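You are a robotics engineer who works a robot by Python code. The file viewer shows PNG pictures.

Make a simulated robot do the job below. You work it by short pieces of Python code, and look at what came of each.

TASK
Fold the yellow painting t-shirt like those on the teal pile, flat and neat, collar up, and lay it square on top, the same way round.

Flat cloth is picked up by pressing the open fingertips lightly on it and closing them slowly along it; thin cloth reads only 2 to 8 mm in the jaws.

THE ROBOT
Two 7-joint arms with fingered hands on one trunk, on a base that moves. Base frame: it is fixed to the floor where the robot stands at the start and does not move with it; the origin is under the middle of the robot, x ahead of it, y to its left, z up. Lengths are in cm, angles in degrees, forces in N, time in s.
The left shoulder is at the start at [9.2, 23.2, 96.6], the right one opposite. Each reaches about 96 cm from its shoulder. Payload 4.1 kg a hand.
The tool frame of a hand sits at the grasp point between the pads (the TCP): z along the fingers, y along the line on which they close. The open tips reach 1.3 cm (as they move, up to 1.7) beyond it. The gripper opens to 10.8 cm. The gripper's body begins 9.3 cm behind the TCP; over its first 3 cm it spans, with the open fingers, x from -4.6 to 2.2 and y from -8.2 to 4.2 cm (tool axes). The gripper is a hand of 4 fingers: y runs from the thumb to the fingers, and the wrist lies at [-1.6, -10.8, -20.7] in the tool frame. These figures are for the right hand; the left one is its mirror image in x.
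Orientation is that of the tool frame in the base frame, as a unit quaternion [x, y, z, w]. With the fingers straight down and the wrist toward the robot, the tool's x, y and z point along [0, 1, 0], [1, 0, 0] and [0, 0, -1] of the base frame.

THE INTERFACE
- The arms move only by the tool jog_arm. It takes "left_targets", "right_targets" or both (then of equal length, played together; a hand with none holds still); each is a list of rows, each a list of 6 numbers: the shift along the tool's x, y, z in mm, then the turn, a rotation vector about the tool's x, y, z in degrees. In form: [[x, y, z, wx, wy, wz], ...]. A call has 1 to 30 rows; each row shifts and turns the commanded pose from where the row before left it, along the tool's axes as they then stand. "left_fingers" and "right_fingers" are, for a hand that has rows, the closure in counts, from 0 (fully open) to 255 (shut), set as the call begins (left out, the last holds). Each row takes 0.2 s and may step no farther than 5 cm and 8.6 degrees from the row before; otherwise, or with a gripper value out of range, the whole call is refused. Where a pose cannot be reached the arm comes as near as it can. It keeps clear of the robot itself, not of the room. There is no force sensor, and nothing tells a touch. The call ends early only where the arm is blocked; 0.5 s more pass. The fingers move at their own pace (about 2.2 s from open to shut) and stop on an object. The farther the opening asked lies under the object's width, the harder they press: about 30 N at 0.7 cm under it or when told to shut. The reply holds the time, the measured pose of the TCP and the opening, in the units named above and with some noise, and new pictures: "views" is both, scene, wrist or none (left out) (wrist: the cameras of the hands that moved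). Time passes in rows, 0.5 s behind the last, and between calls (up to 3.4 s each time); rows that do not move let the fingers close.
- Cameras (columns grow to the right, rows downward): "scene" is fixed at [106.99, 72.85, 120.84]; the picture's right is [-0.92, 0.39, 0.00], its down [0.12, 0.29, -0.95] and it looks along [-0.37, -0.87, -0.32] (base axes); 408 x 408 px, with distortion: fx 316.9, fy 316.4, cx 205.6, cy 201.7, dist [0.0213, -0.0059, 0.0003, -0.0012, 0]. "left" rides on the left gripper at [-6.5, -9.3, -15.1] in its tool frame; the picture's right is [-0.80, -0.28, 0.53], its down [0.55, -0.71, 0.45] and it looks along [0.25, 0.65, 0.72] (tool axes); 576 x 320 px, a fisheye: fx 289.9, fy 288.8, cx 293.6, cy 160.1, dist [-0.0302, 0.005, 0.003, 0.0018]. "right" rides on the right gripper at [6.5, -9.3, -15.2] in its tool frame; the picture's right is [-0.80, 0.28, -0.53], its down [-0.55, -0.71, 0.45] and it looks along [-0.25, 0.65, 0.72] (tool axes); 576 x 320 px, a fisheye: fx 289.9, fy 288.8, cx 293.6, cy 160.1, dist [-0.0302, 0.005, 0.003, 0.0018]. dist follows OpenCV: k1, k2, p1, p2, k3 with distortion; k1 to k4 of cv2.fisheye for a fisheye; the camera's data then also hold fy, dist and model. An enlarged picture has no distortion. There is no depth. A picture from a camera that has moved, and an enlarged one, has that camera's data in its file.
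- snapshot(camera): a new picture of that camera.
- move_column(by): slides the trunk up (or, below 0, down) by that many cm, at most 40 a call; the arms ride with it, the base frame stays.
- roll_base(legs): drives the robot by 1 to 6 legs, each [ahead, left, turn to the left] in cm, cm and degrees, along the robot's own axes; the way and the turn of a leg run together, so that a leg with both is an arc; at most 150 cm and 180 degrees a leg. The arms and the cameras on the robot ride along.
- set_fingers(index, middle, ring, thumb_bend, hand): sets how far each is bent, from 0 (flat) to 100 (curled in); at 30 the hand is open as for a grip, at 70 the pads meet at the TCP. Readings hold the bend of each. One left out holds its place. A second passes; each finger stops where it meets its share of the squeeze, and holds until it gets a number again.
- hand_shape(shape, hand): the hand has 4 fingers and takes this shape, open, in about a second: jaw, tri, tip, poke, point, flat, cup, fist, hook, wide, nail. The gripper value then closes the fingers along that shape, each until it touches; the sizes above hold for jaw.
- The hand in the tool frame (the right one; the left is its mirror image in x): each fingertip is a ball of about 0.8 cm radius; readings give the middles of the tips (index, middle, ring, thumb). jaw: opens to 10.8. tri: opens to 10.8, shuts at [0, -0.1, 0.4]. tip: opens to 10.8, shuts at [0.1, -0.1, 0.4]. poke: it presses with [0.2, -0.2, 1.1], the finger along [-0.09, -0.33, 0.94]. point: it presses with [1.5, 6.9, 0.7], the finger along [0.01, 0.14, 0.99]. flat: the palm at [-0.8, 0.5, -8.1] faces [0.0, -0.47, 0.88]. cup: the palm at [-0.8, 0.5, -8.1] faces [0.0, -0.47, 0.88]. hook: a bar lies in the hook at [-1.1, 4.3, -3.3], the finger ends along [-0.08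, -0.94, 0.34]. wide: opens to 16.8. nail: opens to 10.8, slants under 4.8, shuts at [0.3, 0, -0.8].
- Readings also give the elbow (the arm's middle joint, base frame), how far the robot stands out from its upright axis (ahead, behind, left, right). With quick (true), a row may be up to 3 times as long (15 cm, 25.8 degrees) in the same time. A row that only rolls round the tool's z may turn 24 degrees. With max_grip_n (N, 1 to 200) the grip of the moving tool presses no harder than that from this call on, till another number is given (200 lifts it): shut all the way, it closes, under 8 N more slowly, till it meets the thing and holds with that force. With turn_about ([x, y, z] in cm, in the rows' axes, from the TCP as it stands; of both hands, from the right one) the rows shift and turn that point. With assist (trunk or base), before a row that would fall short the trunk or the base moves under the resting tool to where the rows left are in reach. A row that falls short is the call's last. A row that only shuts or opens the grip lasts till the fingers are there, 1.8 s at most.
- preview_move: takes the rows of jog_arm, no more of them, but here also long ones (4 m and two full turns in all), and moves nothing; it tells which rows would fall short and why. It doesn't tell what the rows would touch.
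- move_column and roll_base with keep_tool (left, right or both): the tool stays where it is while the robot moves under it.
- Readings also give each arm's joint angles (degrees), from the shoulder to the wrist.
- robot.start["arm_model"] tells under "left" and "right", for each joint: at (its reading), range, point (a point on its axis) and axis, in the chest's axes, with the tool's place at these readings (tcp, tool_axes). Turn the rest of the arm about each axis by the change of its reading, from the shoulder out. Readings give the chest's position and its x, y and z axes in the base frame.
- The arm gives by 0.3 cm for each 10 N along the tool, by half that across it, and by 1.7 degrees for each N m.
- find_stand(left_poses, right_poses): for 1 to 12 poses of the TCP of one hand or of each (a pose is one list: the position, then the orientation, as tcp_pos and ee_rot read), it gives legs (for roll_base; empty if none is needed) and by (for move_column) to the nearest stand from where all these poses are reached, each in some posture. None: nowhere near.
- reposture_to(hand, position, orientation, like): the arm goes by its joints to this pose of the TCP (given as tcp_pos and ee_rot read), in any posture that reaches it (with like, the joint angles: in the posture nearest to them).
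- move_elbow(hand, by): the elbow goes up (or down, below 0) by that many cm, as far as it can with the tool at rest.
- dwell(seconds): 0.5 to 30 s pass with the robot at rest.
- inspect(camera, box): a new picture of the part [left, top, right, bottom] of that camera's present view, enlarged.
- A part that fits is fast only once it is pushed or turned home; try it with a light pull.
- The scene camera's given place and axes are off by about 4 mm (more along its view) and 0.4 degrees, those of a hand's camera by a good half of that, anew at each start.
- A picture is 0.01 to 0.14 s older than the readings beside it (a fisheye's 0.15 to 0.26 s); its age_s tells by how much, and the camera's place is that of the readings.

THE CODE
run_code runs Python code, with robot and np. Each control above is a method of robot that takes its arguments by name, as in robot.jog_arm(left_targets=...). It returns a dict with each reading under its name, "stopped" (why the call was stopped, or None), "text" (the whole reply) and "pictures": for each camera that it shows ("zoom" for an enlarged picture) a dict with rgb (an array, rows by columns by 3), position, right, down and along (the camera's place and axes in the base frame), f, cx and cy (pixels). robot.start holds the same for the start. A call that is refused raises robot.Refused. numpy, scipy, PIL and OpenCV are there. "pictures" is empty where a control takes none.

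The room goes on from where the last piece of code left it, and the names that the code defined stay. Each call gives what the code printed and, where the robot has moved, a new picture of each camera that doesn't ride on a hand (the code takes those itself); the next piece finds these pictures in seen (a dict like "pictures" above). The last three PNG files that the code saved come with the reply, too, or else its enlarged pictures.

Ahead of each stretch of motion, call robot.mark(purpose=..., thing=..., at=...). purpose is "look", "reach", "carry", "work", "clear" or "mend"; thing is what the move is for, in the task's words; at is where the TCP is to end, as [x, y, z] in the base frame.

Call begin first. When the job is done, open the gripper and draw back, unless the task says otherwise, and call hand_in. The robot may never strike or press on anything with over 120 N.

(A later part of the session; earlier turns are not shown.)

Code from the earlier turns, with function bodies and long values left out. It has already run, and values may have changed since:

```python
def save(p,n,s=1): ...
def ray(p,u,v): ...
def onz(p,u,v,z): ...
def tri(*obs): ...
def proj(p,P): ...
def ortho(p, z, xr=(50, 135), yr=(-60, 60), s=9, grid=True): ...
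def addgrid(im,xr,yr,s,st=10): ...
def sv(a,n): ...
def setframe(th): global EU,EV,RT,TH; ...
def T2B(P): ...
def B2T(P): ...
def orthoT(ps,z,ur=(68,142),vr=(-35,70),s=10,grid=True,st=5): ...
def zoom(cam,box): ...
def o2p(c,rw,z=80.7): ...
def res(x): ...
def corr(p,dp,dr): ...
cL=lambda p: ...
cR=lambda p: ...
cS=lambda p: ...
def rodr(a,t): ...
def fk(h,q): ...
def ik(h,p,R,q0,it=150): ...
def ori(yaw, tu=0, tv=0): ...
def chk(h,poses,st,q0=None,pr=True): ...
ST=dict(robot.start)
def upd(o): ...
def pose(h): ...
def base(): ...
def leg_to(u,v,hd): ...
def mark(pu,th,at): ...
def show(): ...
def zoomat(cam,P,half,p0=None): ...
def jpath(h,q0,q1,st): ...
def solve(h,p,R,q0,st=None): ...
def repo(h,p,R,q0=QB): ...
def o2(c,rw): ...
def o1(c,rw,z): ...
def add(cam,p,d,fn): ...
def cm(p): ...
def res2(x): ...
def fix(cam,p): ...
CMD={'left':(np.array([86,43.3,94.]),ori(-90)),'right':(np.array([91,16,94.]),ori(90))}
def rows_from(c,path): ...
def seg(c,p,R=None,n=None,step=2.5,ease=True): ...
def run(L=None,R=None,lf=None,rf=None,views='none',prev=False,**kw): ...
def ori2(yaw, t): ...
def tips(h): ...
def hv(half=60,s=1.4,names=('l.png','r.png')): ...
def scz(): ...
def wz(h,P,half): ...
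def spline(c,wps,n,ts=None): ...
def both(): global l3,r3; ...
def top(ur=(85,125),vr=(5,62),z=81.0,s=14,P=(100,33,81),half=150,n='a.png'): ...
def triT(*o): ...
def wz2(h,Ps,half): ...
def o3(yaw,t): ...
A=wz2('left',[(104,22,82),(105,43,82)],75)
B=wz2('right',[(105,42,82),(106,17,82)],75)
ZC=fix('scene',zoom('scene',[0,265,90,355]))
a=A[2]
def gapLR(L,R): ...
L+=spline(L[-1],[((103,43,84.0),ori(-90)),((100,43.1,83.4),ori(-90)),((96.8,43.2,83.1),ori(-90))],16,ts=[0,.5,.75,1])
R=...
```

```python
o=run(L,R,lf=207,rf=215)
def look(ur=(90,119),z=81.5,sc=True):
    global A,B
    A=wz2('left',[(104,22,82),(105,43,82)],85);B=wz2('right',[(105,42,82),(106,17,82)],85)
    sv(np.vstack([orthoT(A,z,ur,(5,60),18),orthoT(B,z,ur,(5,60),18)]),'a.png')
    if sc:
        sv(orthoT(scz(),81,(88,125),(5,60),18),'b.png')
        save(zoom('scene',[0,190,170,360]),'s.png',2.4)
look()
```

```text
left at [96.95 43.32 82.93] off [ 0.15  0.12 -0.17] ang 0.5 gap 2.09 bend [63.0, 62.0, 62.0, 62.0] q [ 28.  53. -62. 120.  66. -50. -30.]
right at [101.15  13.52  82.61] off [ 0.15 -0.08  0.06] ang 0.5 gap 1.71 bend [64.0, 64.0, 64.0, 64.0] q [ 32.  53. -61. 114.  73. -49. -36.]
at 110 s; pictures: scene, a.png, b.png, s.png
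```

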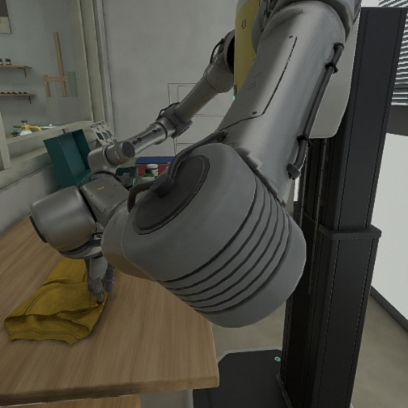

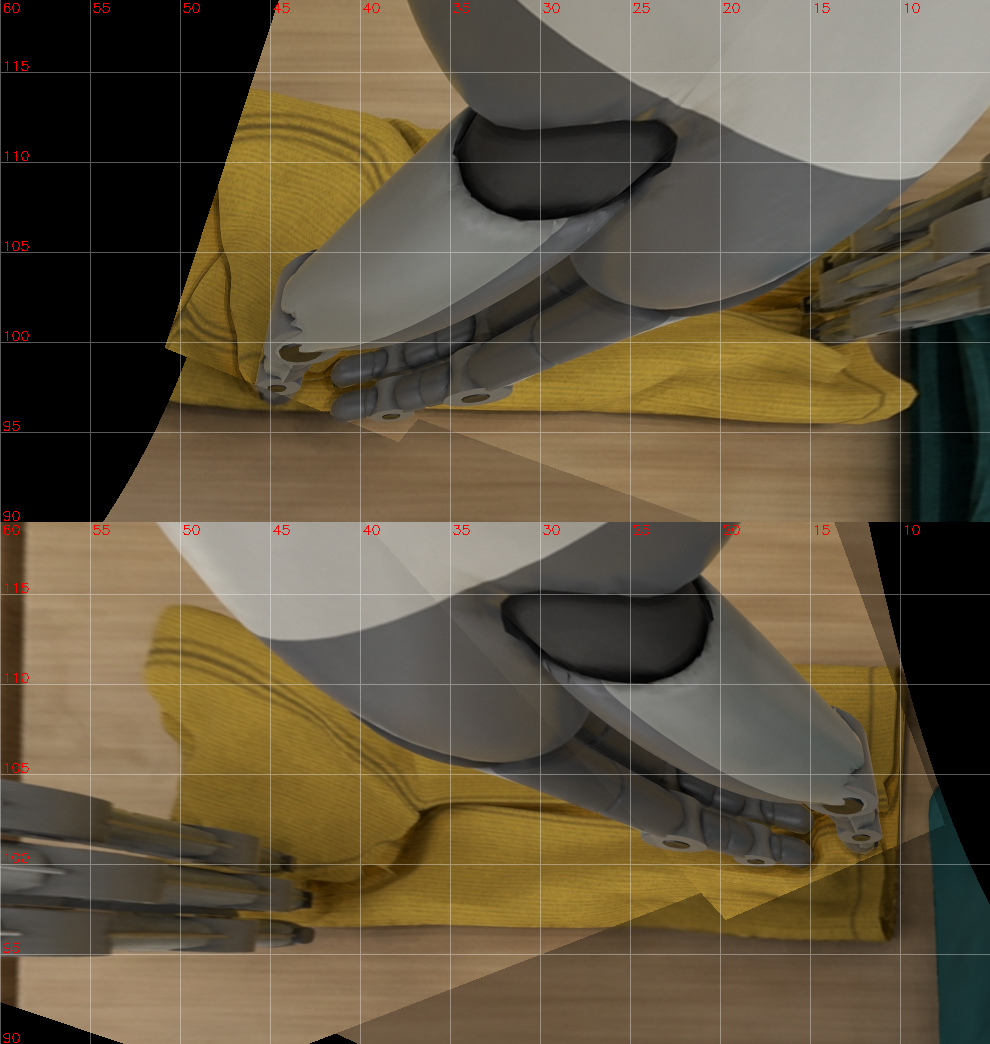

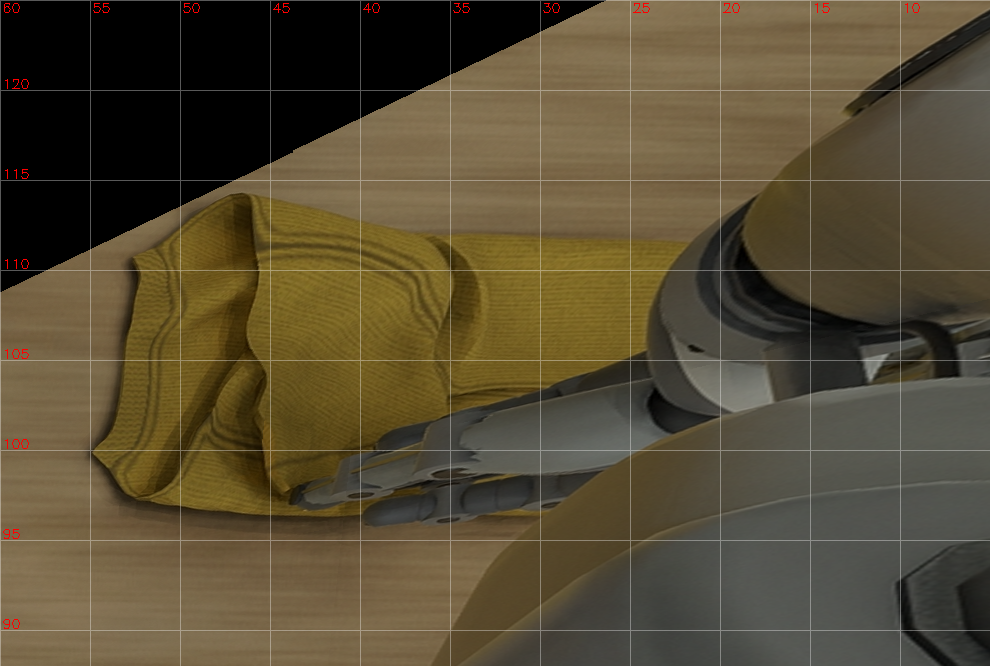

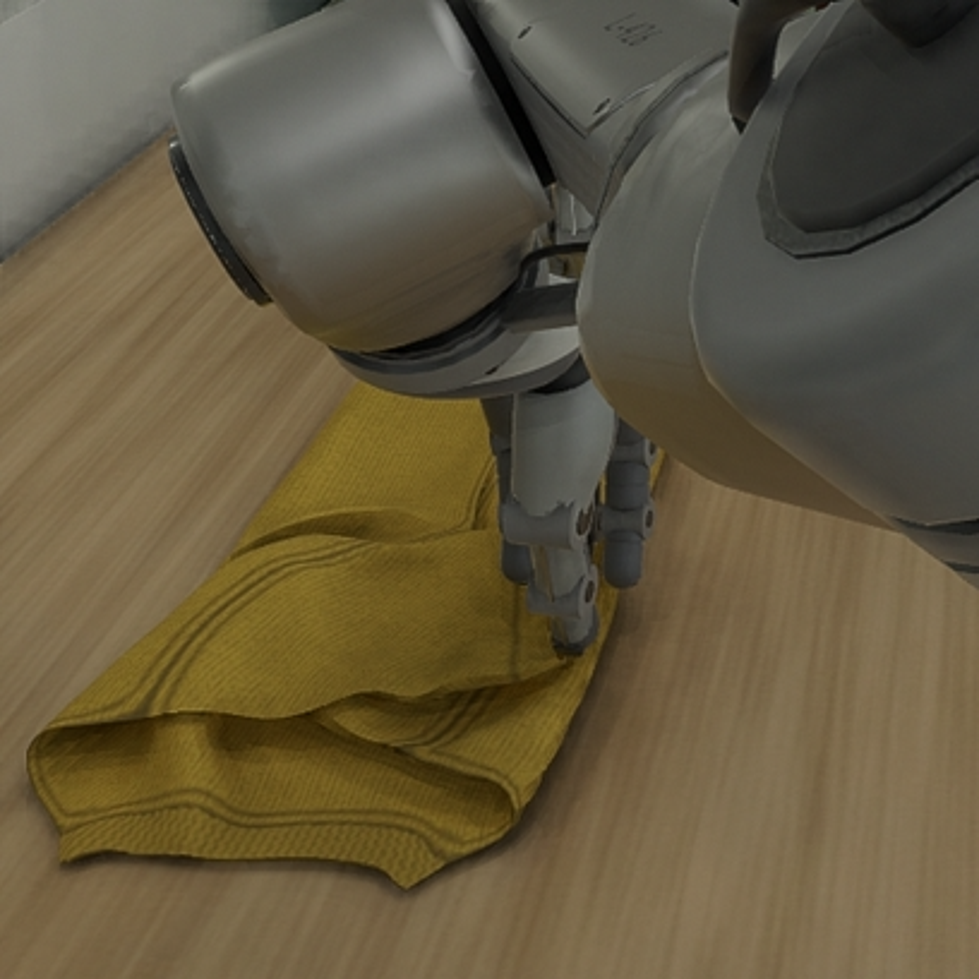

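```python
mark('reach','yellow t-shirt, far flap',(110.5,46,89))
L=spline(CMD['left'],[((97.5,43.4,85.6),ori(-90)),((110.5,46,89),ori(-90))],10,[0,.3,1])
R=spline(CMD['right'],[((101.3,13.8,85.2),ori(90)),((106,15.5,89),ori(90))],10,[0,.4,1])
o=run(L,R);look()
sv(np.hstack([A[2]['rgb'],B[2]['rgb']]),'s.png')
```

```text
left at [110.54  45.91  88.94] off [ 0.04 -0.09 -0.06] ang 0.5 gap 2.09 bend [63.0, 62.0, 62.0, 62.0] q [ 43.  51. -56. 102.  88. -57. -45.]
right at [106.15  15.46  88.92] off [ 0.15 -0.04 -0.08] ang 0.5 gap 1.71 bend [64.0, 64.0, 64.0, 64.0] q [ 40.  52. -58. 112.  80. -54. -34.]
at 113 s; pictures: scene, a.png, b.png, s.png
```

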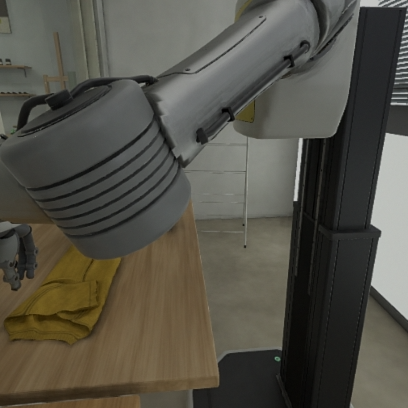

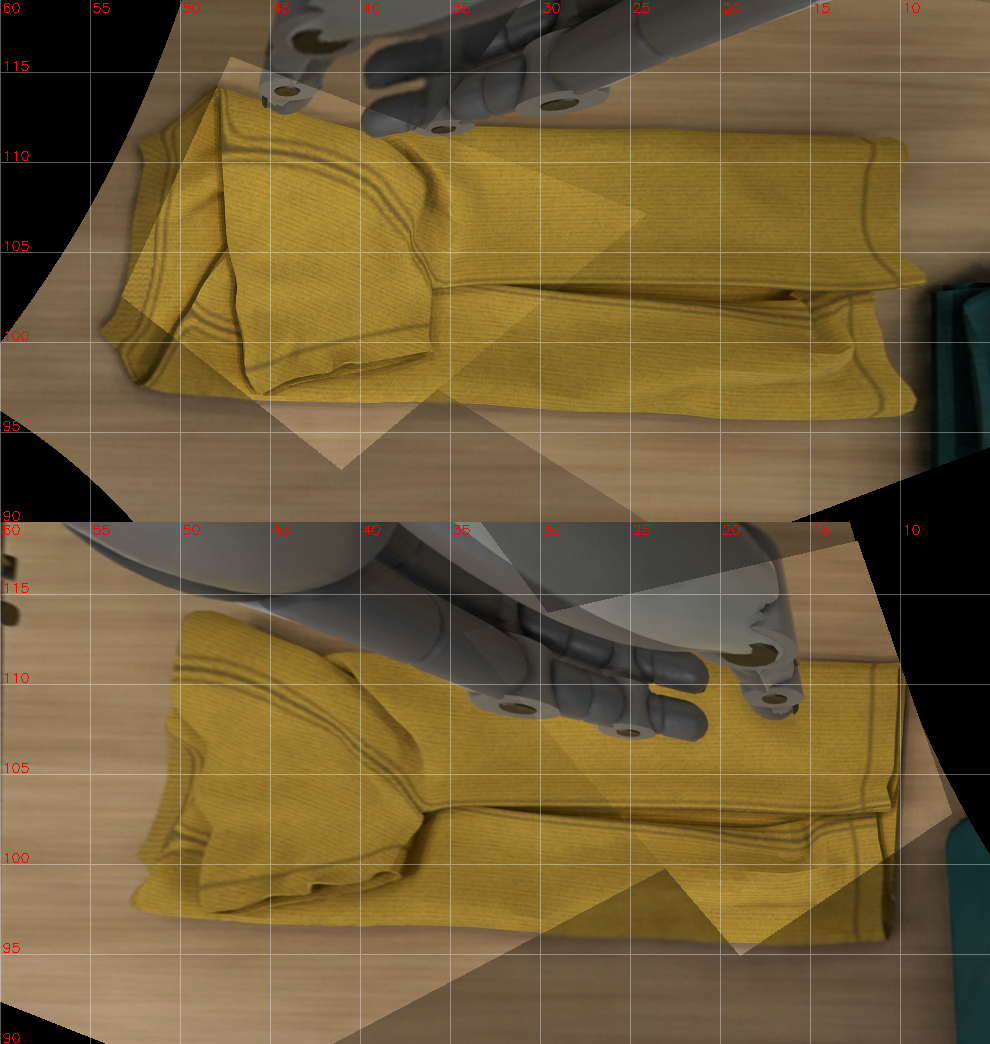

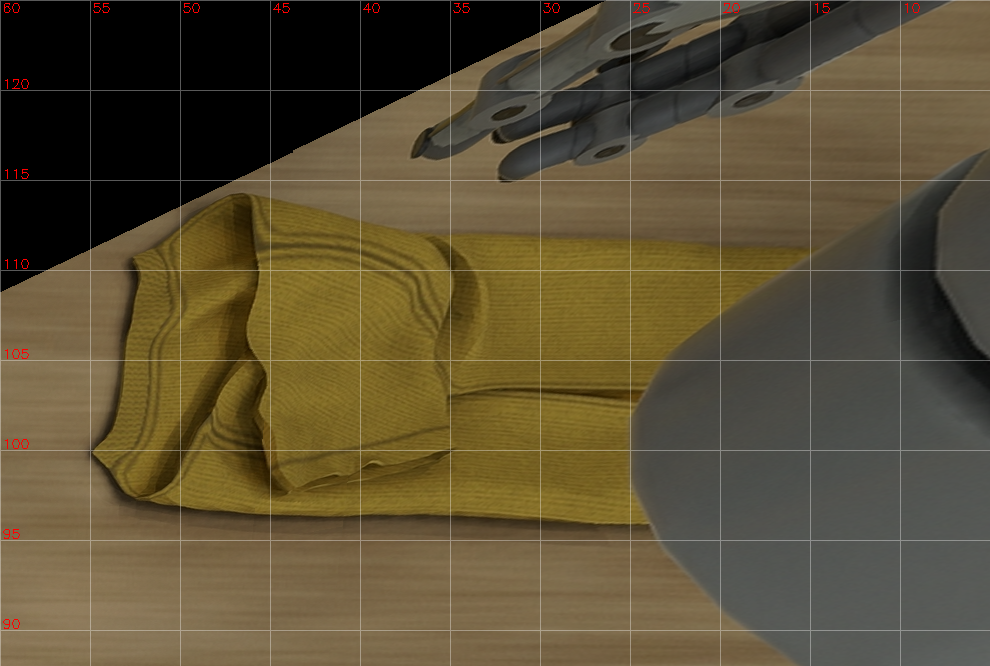

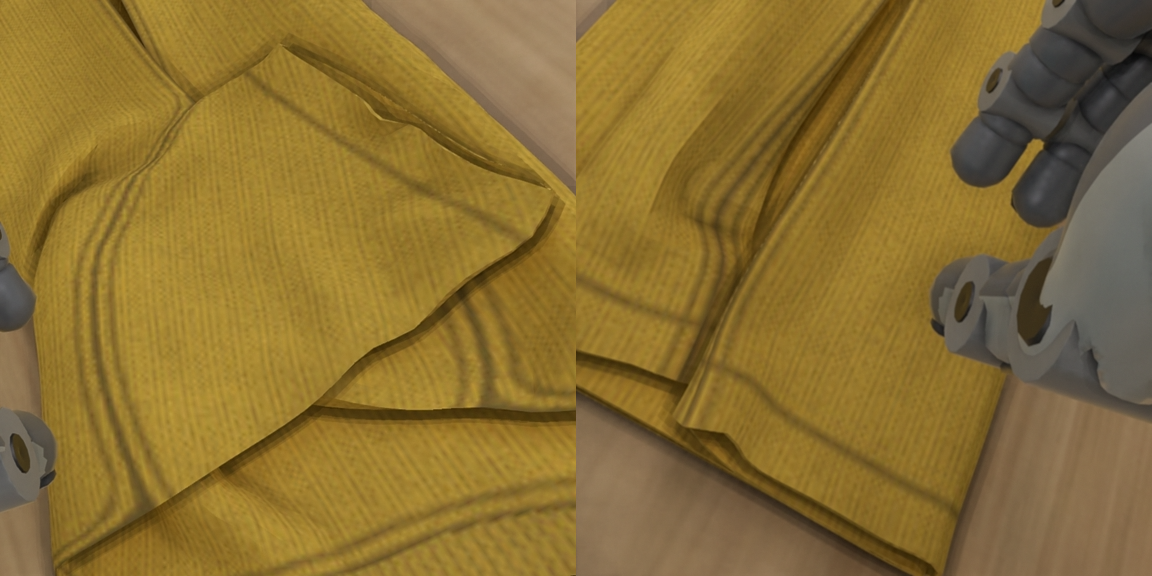

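```python
mark('work','yellow t-shirt, smooth out the pleat',(111,51.2,81.6))
RL=ori(-90,0,-3)
print((RL@np.array([0,-1.6,.3])).round(2),(RL@np.array([0,1.6,.3])).round(2))
L=spline(CMD['left'],[((110.0,48.4,84),RL),((110.0,48.4,81.68),RL)],8,[0,.6,1])
R=spline(CMD['right'],[((105.1,17.8,84),ori(90)),((105.1,17.8,81.85),ori(90))],8,[0,.6,1])
o=run(L,R,lf=215,rf=68);print(tips('left'));print(tips('right'))
hv(100)
```

```text
[-0.    1.58 -0.38] [ 0.   -1.61 -0.22]
left at [110.13  48.37  81.74] off [ 0.13 -0.03  0.06] ang 0.3 gap 1.71 bend [63.0, 64.0, 64.0, 63.0] q [ 37.  48. -55.  93.  92. -54. -58.]
right at [105.19  17.75  81.88] off [ 0.09 -0.05  0.03] ang 0.5 gap 8.12 bend [41.0, 41.0, 40.0, 40.0] q [ 37.  46. -62. 106.  74. -50. -36.]
[[109.24  46.73  81.37]
 [111.14  46.82  81.41]
 [112.75  46.63  81.8 ]
 [110.11  50.06  81.34]]
[[104.26  22.47  81.43]
 [106.13  22.44  81.5 ]
 [108.01  22.58  81.77]
 [105.69  13.06  81.59]]
at 115 s; pictures: scene, h.png
```

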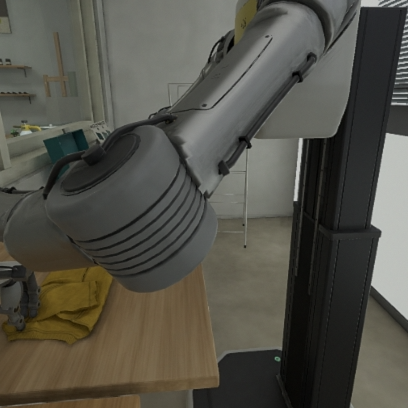

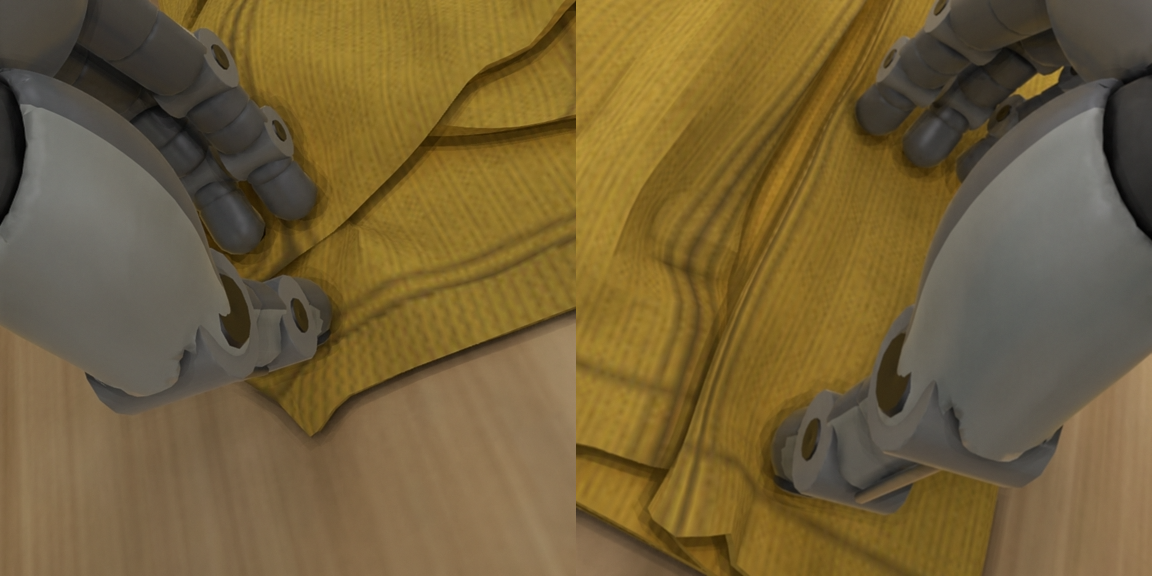

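```python
L=seg(CMD['left'],(110.0,48.4,81.5),n=1);L+=seg(L[-1],(110.6,51.3,81.5),n=7)
R=seg(CMD['right'],(105.1,17.8,81.75),n=1)
o=run(L,R);print(tips('left'));print(tips('right'))
look()
sv(np.hstack([A[2]['rgb'],B[1]['rgb']]),'s.png')
```

```text
left at [110.58  51.27  81.59] off [-0.02 -0.03  0.09] ang 0.3 gap 1.64 bend [65.0, 64.0, 64.0, 65.0] q [ 37.  50. -54.  90.  96. -55. -63.]
right at [105.14  17.69  81.78] off [ 0.04 -0.11  0.03] ang 0.5 gap 8.18 bend [40.0, 40.0, 40.0, 39.0] q [ 37.  45. -62. 105.  74. -50. -36.]
[[109.81  49.83  81.33]
 [111.6   49.72  81.27]
 [113.21  49.54  81.66]
 [110.53  52.75  81.19]]
[[104.28  22.49  81.31]
 [106.13  22.6   81.32]
 [107.96  22.52  81.67]
 [105.64  13.    81.49]]
at 117 s; pictures: scene, a.png, b.png, s.png
```

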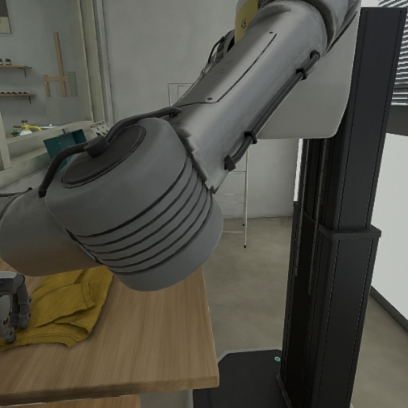

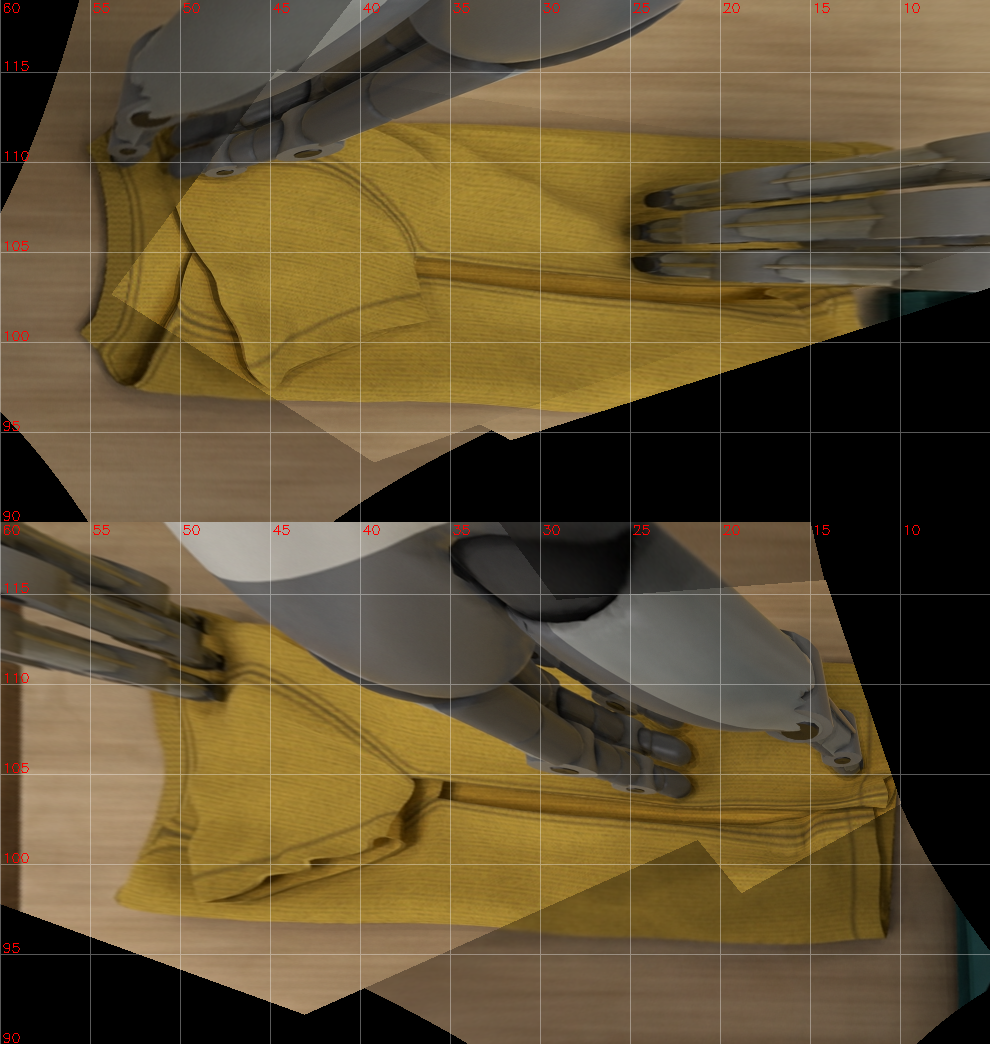

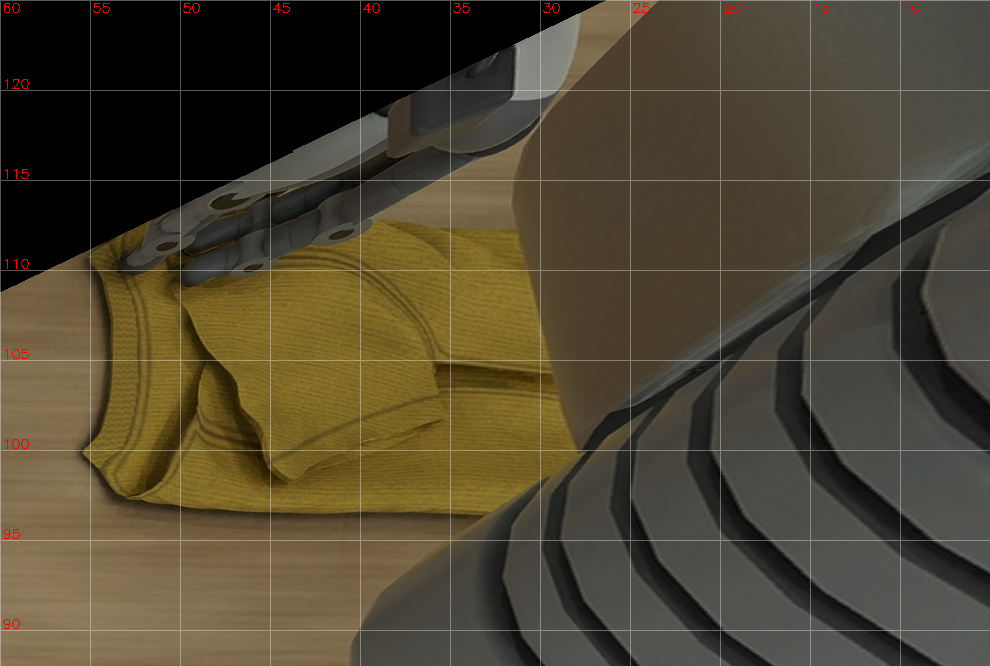

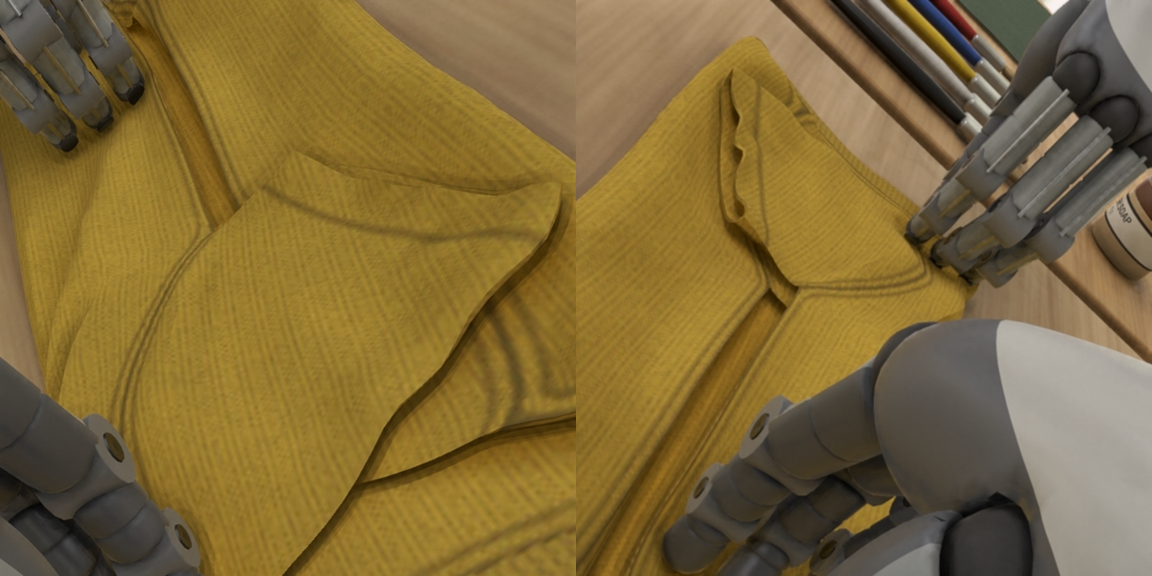

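```python
mark('work','yellow t-shirt, smooth the far flap outward',(110.3,32.8,81.8))
L=spline(CMD['left'],[((110.4,50.6,85),ori(-90)),((107.2,36,85.5),ori(-90)),((106.4,32.8,83.5),ori(-90)),((106.4,32.8,81.72),ori(-90))],15,[0,.22,.62,.82,1])
o=run(L,None)
L=seg(CMD['left'],(110.1,32.8,81.72),n=9);R=seg(CMD['right'],(109.3,17.8,81.78),n=9)
o=run(L,R);print(tips('left'));print(tips('right'))
look()
sv(np.hstack([A[2]['rgb'],B[2]['rgb']]),'s.png')
```

```text
left at [106.33  32.79  81.96] off [-0.07 -0.01  0.24] ang 0.2 gap 1.49 bend [63.0, 63.0, 64.0, 65.0] q [ 41.  36. -65. 101.  69. -51. -30.]
left at [110.05  32.7   81.83] off [-0.05 -0.1   0.11] ang 0.1 gap 1.33 bend [66.0, 67.0, 70.0, 65.0] q [ 44.  33. -64.  93.  74. -52. -35.]
right at [109.36  17.75  81.77] off [ 0.06 -0.05 -0.01] ang 0.5 gap 4.55 bend [54.0, 54.0, 58.0, 52.0] q [ 41.  43. -62.  97.  80. -51. -42.]
[[109.24  31.39  81.39]
 [111.03  31.43  81.43]
 [112.72  31.94  81.84]
 [110.04  34.02  81.49]]
[[108.48  20.69  81.26]
 [110.4   20.72  81.35]
 [112.1   20.23  81.77]
 [109.65  14.61  81.41]]
at 123 s; pictures: scene, a.png, b.png, s.png
```

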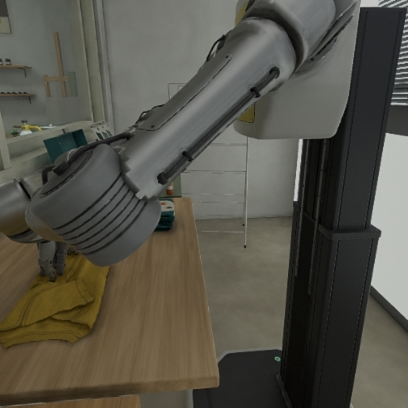

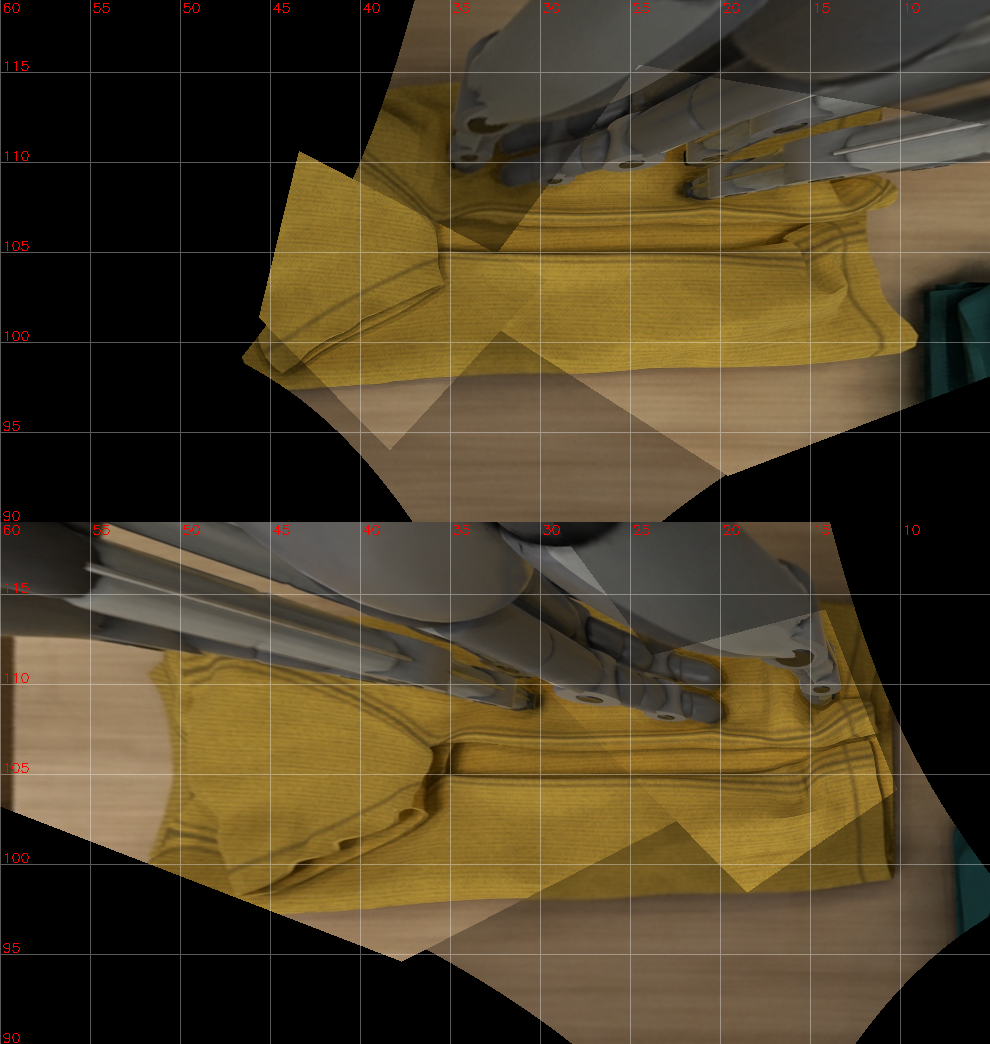

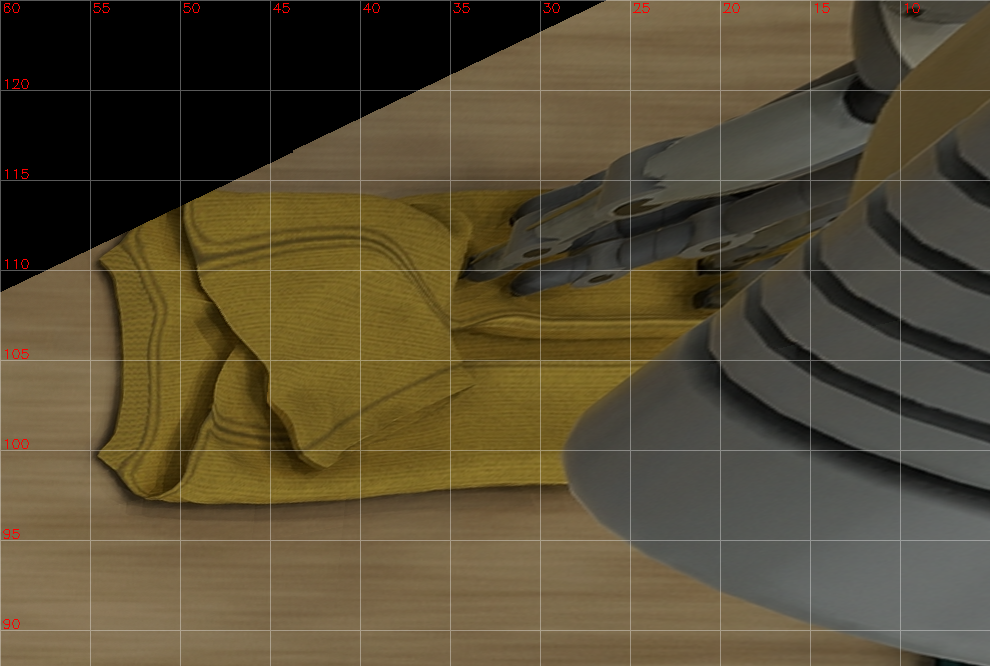

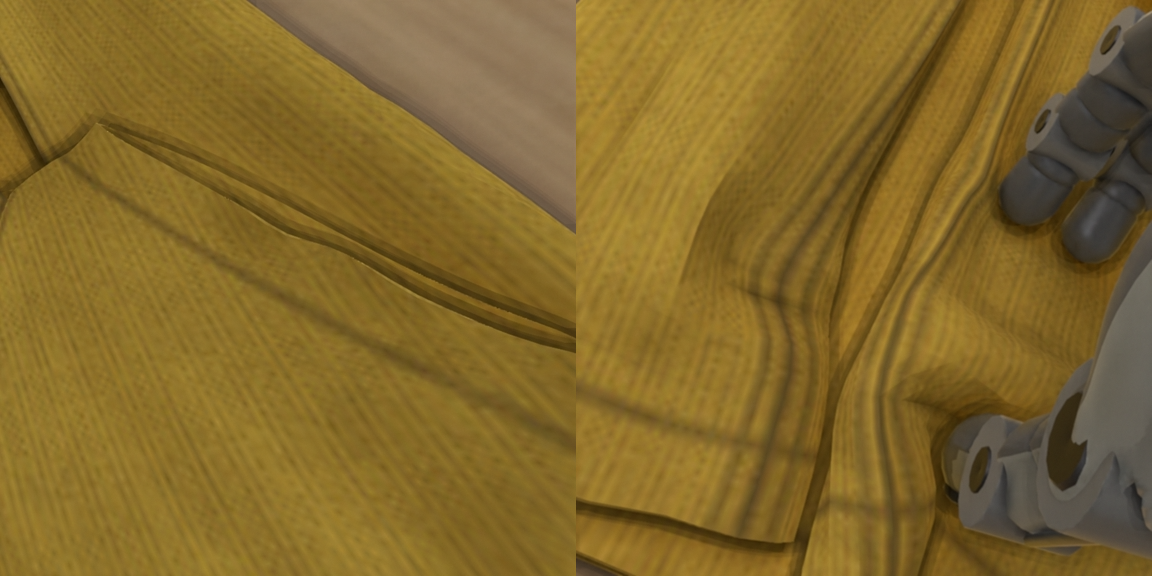

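```python
def ov(yaw,t): return ori(yaw,0,-t)   # t>0: fingertips swing toward -v
XL=[((112.2,14.6,81.7),ov(-90,0)),((112,22,91),ov(-90,8)),((111.7,31,96.5),ov(-90,20)),((111.5,39,92),ov(-90,33)),((111.3,46,84.5),ov(-90,45))]
XR=[((101.6,14.6,81.7),ov(90,0)),((101.4,22,91),ov(90,8)),((101.1,31,96.5),ov(90,20)),((100.9,39,92),ov(90,33)),((100.7,46,84.5),ov(90,45))]
b=base();print(b)
chk('left',XL,b,ST['left_joint angles']);chk('right',XR,b,ST['right_joint angles'])
L=spline(CMD['left'],[((110.3,32.5,85.5),ori(-90)),((112.2,20,88),ori(-90)),((112.2,14.6,86),ori(-90))],14)
R=spline(CMD['right'],[((108.3,17.5,85.5),ori(90)),((101.6,14.8,88),ori(90)),((101.6,14.6,86),ori(90))],14)
run(L,R,prev=True)
run(L[-1:]+XL,R[-1:]+XR,prev=True)
```

```text
[ 53.64853488  29.02350263   0.2        132.25      ]
l [112.  15.  82.] [ 55.  11. -68.  73.  72. -51. -29.] err 0.0 0.0 margin 34 elbow [ 94.  52. 109.]
l [112  22  91] [ 52.  27. -60.  94.  78. -53. -28.] err 0.0 0.0 margin 50 elbow [ 93.  63. 111.]
l [112.  31.  96.] [ 43.  39. -45. 103.  93. -55. -41.] err 0.0 0.0 margin 41 elbow [ 88.  72. 110.]
l [112.  39.  92.] [ 28.  34. -23.  93. 104. -68. -65.] err 0.0 0.0 margin 47 elbow [ 81.  72. 104.]
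l [111.  46.  84.] [ 25.  27.  -9.  67. 112. -85. -90.] err 0.0 0.0 margin 30 elbow [ 80.  68. 101.]
r [102.  15.  82.] [ 33.  52. -61. 113.  74. -50. -35.] err 0.0 0.0 margin 31 elbow [ 81. -21. 111.]
r [101.  22.  91.] [ 48.  47. -67. 123.  67. -62. -10.] err 0.0 0.0 margin 21 elbow [ 89. -17. 115.]
r [101.  31.  96.] [ 71.  35. -80. 119.  71. -68.   9.] err 0.0 0.0 margin 25 elbow [ 98.  -6. 123.]
r [101.  39.  92.] [ 80.  15. -90. 100.  76. -71.  13.] err 0.0 0.0 margin 38 elbow [100.   8. 124.]
r [101.  46.  84.] [ 76.  -8. -94.  68.  78. -78.   4.] err 0.0 0.0 margin 15 elbow [ 95.  22. 119.]
every row is in reach
left fingertips at the last pose, as now bent (base frame): [[110.4, -19.8, 85.7], [112.1, -20.2, 85.8], [113.9, -20.3, 86.1], [111.9, -17.5, 85.8]]
right fingertips at the last pose, as now bent (base frame): [[101.6, -12.7, 85.5], [103.4, -13.2, 85.6], [104.9, -14.2, 86.0], [100.9, -18.9, 85.7]]
every row is in reach
left fingertips at the last pose, as now bent (base frame): [[118.9, 10.6, 85.2], [120.6, 10.2, 85.2], [122.4, 10.2, 85.1], [120.2, 12.2, 83.4]]
right fingertips at the last pose, as now bent (base frame): [[109.6, 16.4, 82.0], [111.5, 16.0, 82.0], [113.1, 15.4, 82.6], [109.5, 12.1, 86.4]]
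at 123 s; pictures: scene
```

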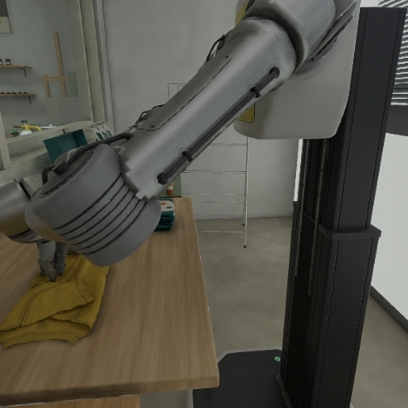

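```python
mark('reach','yellow t-shirt, hem corners',(112.2,14.6,86))
L=spline(CMD['left'],[((110.3,32.5,85.5),ori(-90)),((112,27,88),ori(-90)),((112.4,14.8,86.5),ori(-90))],17,[0,.25,.55,1])
R=spline(CMD['right'],[((108.6,17.6,85.3),ori(90)),((101.6,15,87.5),ori(90)),((101.5,14.8,86.5),ori(90))],13,[0,.3,.8,1])
o=run(L,R,lf=143,rf=143);look()
```

```text
left at [112.32  14.76  86.54] off [-0.08 -0.04  0.04] ang 0.1 gap 4.57 bend [53.0, 52.0, 52.0, 53.0] q [ 56.  13. -67.  78.  70. -53. -25.]
right at [101.64  14.75  86.5 ] off [ 0.14 -0.05  0.  ] ang 0.5 gap 4.7 bend [52.0, 52.0, 53.0, 53.0] q [ 35.  54. -61. 118.  73. -51. -31.]
at 127 s; pictures: scene, a.png, b.png, s.png
```

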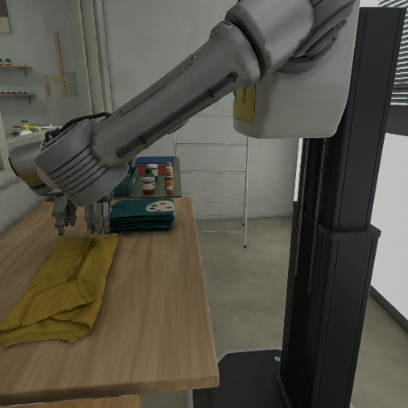

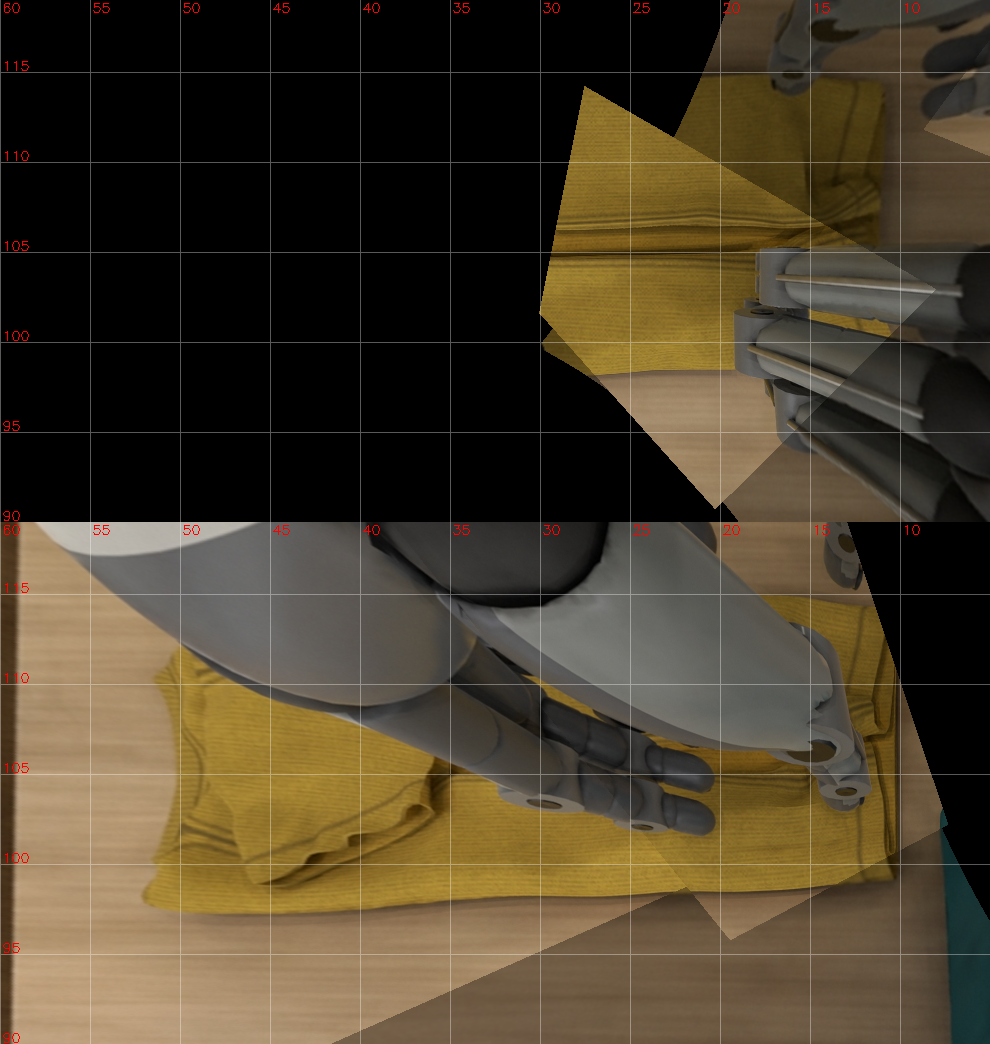

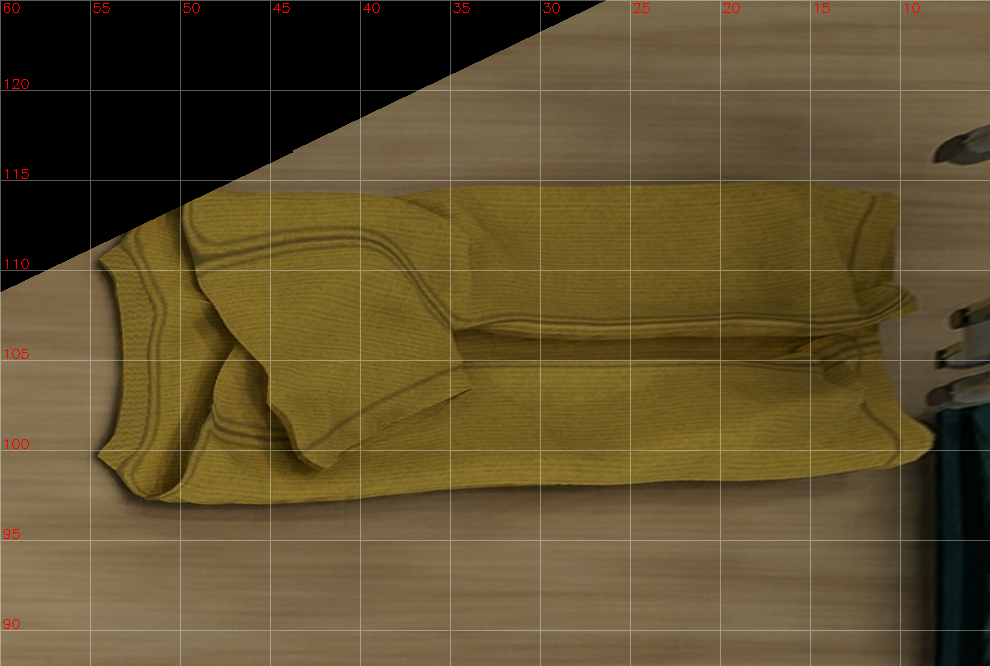

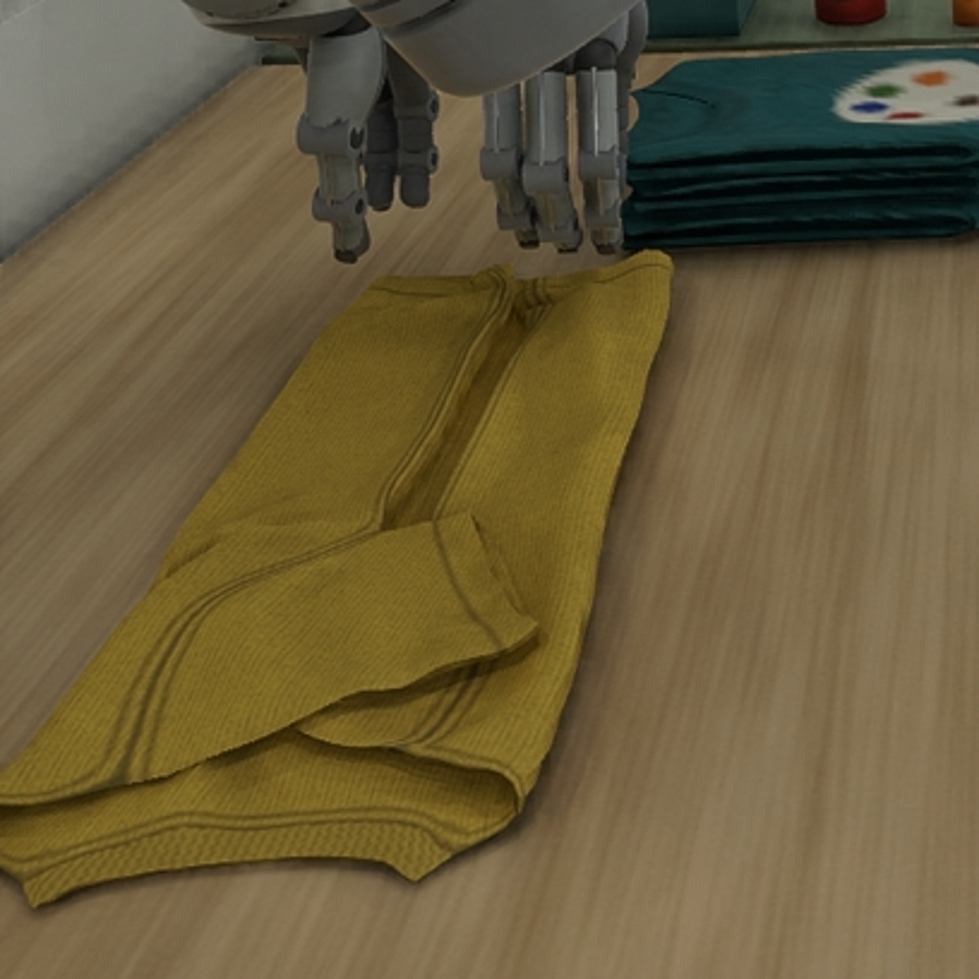

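```python
L=seg(CMD['left'],(112.3,15.1,83),n=3);L+=seg(L[-1],(112.3,15.1,81.6),n=3)
R=seg(CMD['right'],(101.4,15.1,83),n=3);R+=seg(R[-1],(101.4,15.1,81.63),n=3)
o=run(L,R);print(tips('left'));print(tips('right'))
hv(80)
```

```text
left at [112.22  15.05  81.79] off [-0.08 -0.05  0.19] ang 0.3 gap 4.68 bend [52.0, 52.0, 52.0, 53.0] q [ 53.  10. -68.  72.  71. -50. -30.]
right at [101.61  14.93  81.59] off [ 0.21 -0.17 -0.04] ang 0.5 gap 4.85 bend [53.0, 52.0, 53.0, 51.0] q [ 33.  51. -63. 112.  72. -48. -35.]
[[111.46  11.95  81.35]
 [113.29  11.84  81.39]
 [114.95  11.86  81.86]
 [112.57  18.21  81.48]]
[[100.71  18.    81.18]
 [102.52  18.11  81.18]
 [104.34  18.13  81.51]
 [101.9   11.79  81.23]]
at 129 s; pictures: scene, h.png
```

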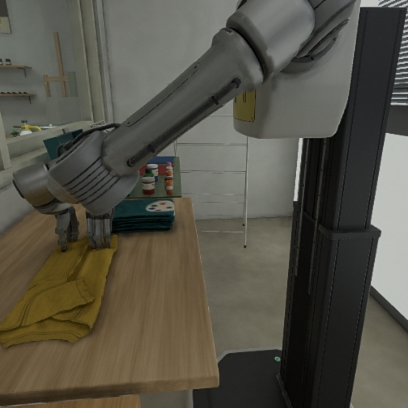

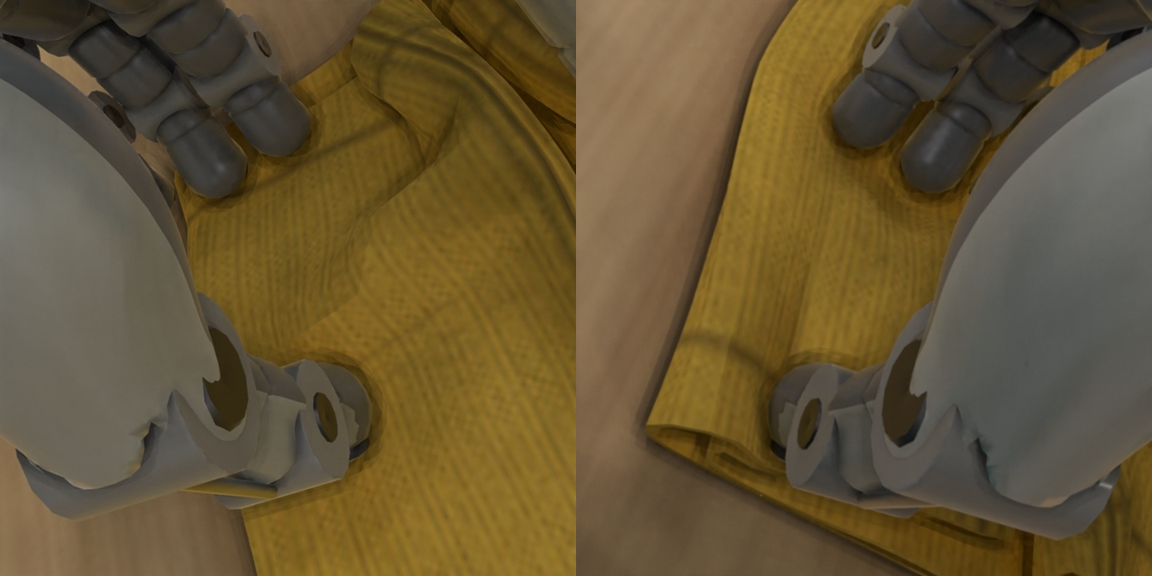

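```python
mark('work','yellow t-shirt, pinch the hem',(112.3,15.1,81.6))
L=seg(CMD['left'],(112.3,15.1,81.42),n=1)*7;R=seg(CMD['right'],(101.4,15.1,81.6),n=1)*7
o=run(L,R,lf=255,rf=255);print(tips('left'));print(tips('right'))
hv(80)
sv(orthoT(scz(),81,(88,125),(5,60),18),'b.png')
save(zoom('scene',[40,200,140,300]),'s.png',2.4)
```

```text
left at [112.17  15.04  81.7 ] off [-0.13 -0.06  0.28] ang 0.2 gap 0.01 bend [66.0, 69.0, 71.0, 69.0] q [ 53.  10. -68.  71.  71. -50. -31.]
right at [101.68  15.13  81.69] off [0.28 0.03 0.09] ang 0.6 gap 0.01 bend [68.0, 69.0, 71.0, 69.0] q [ 33.  51. -63. 112.  72. -48. -35.]
[[111.27  14.21  81.19]
 [113.    14.25  81.16]
 [114.9   14.44  81.78]
 [112.18  16.42  81.21]]
[[100.78  16.01  81.23]
 [102.71  15.81  81.19]
 [104.43  15.49  81.65]
 [101.71  13.7   81.36]]
at 134 s; pictures: scene, h.png, b.png, s.png
```

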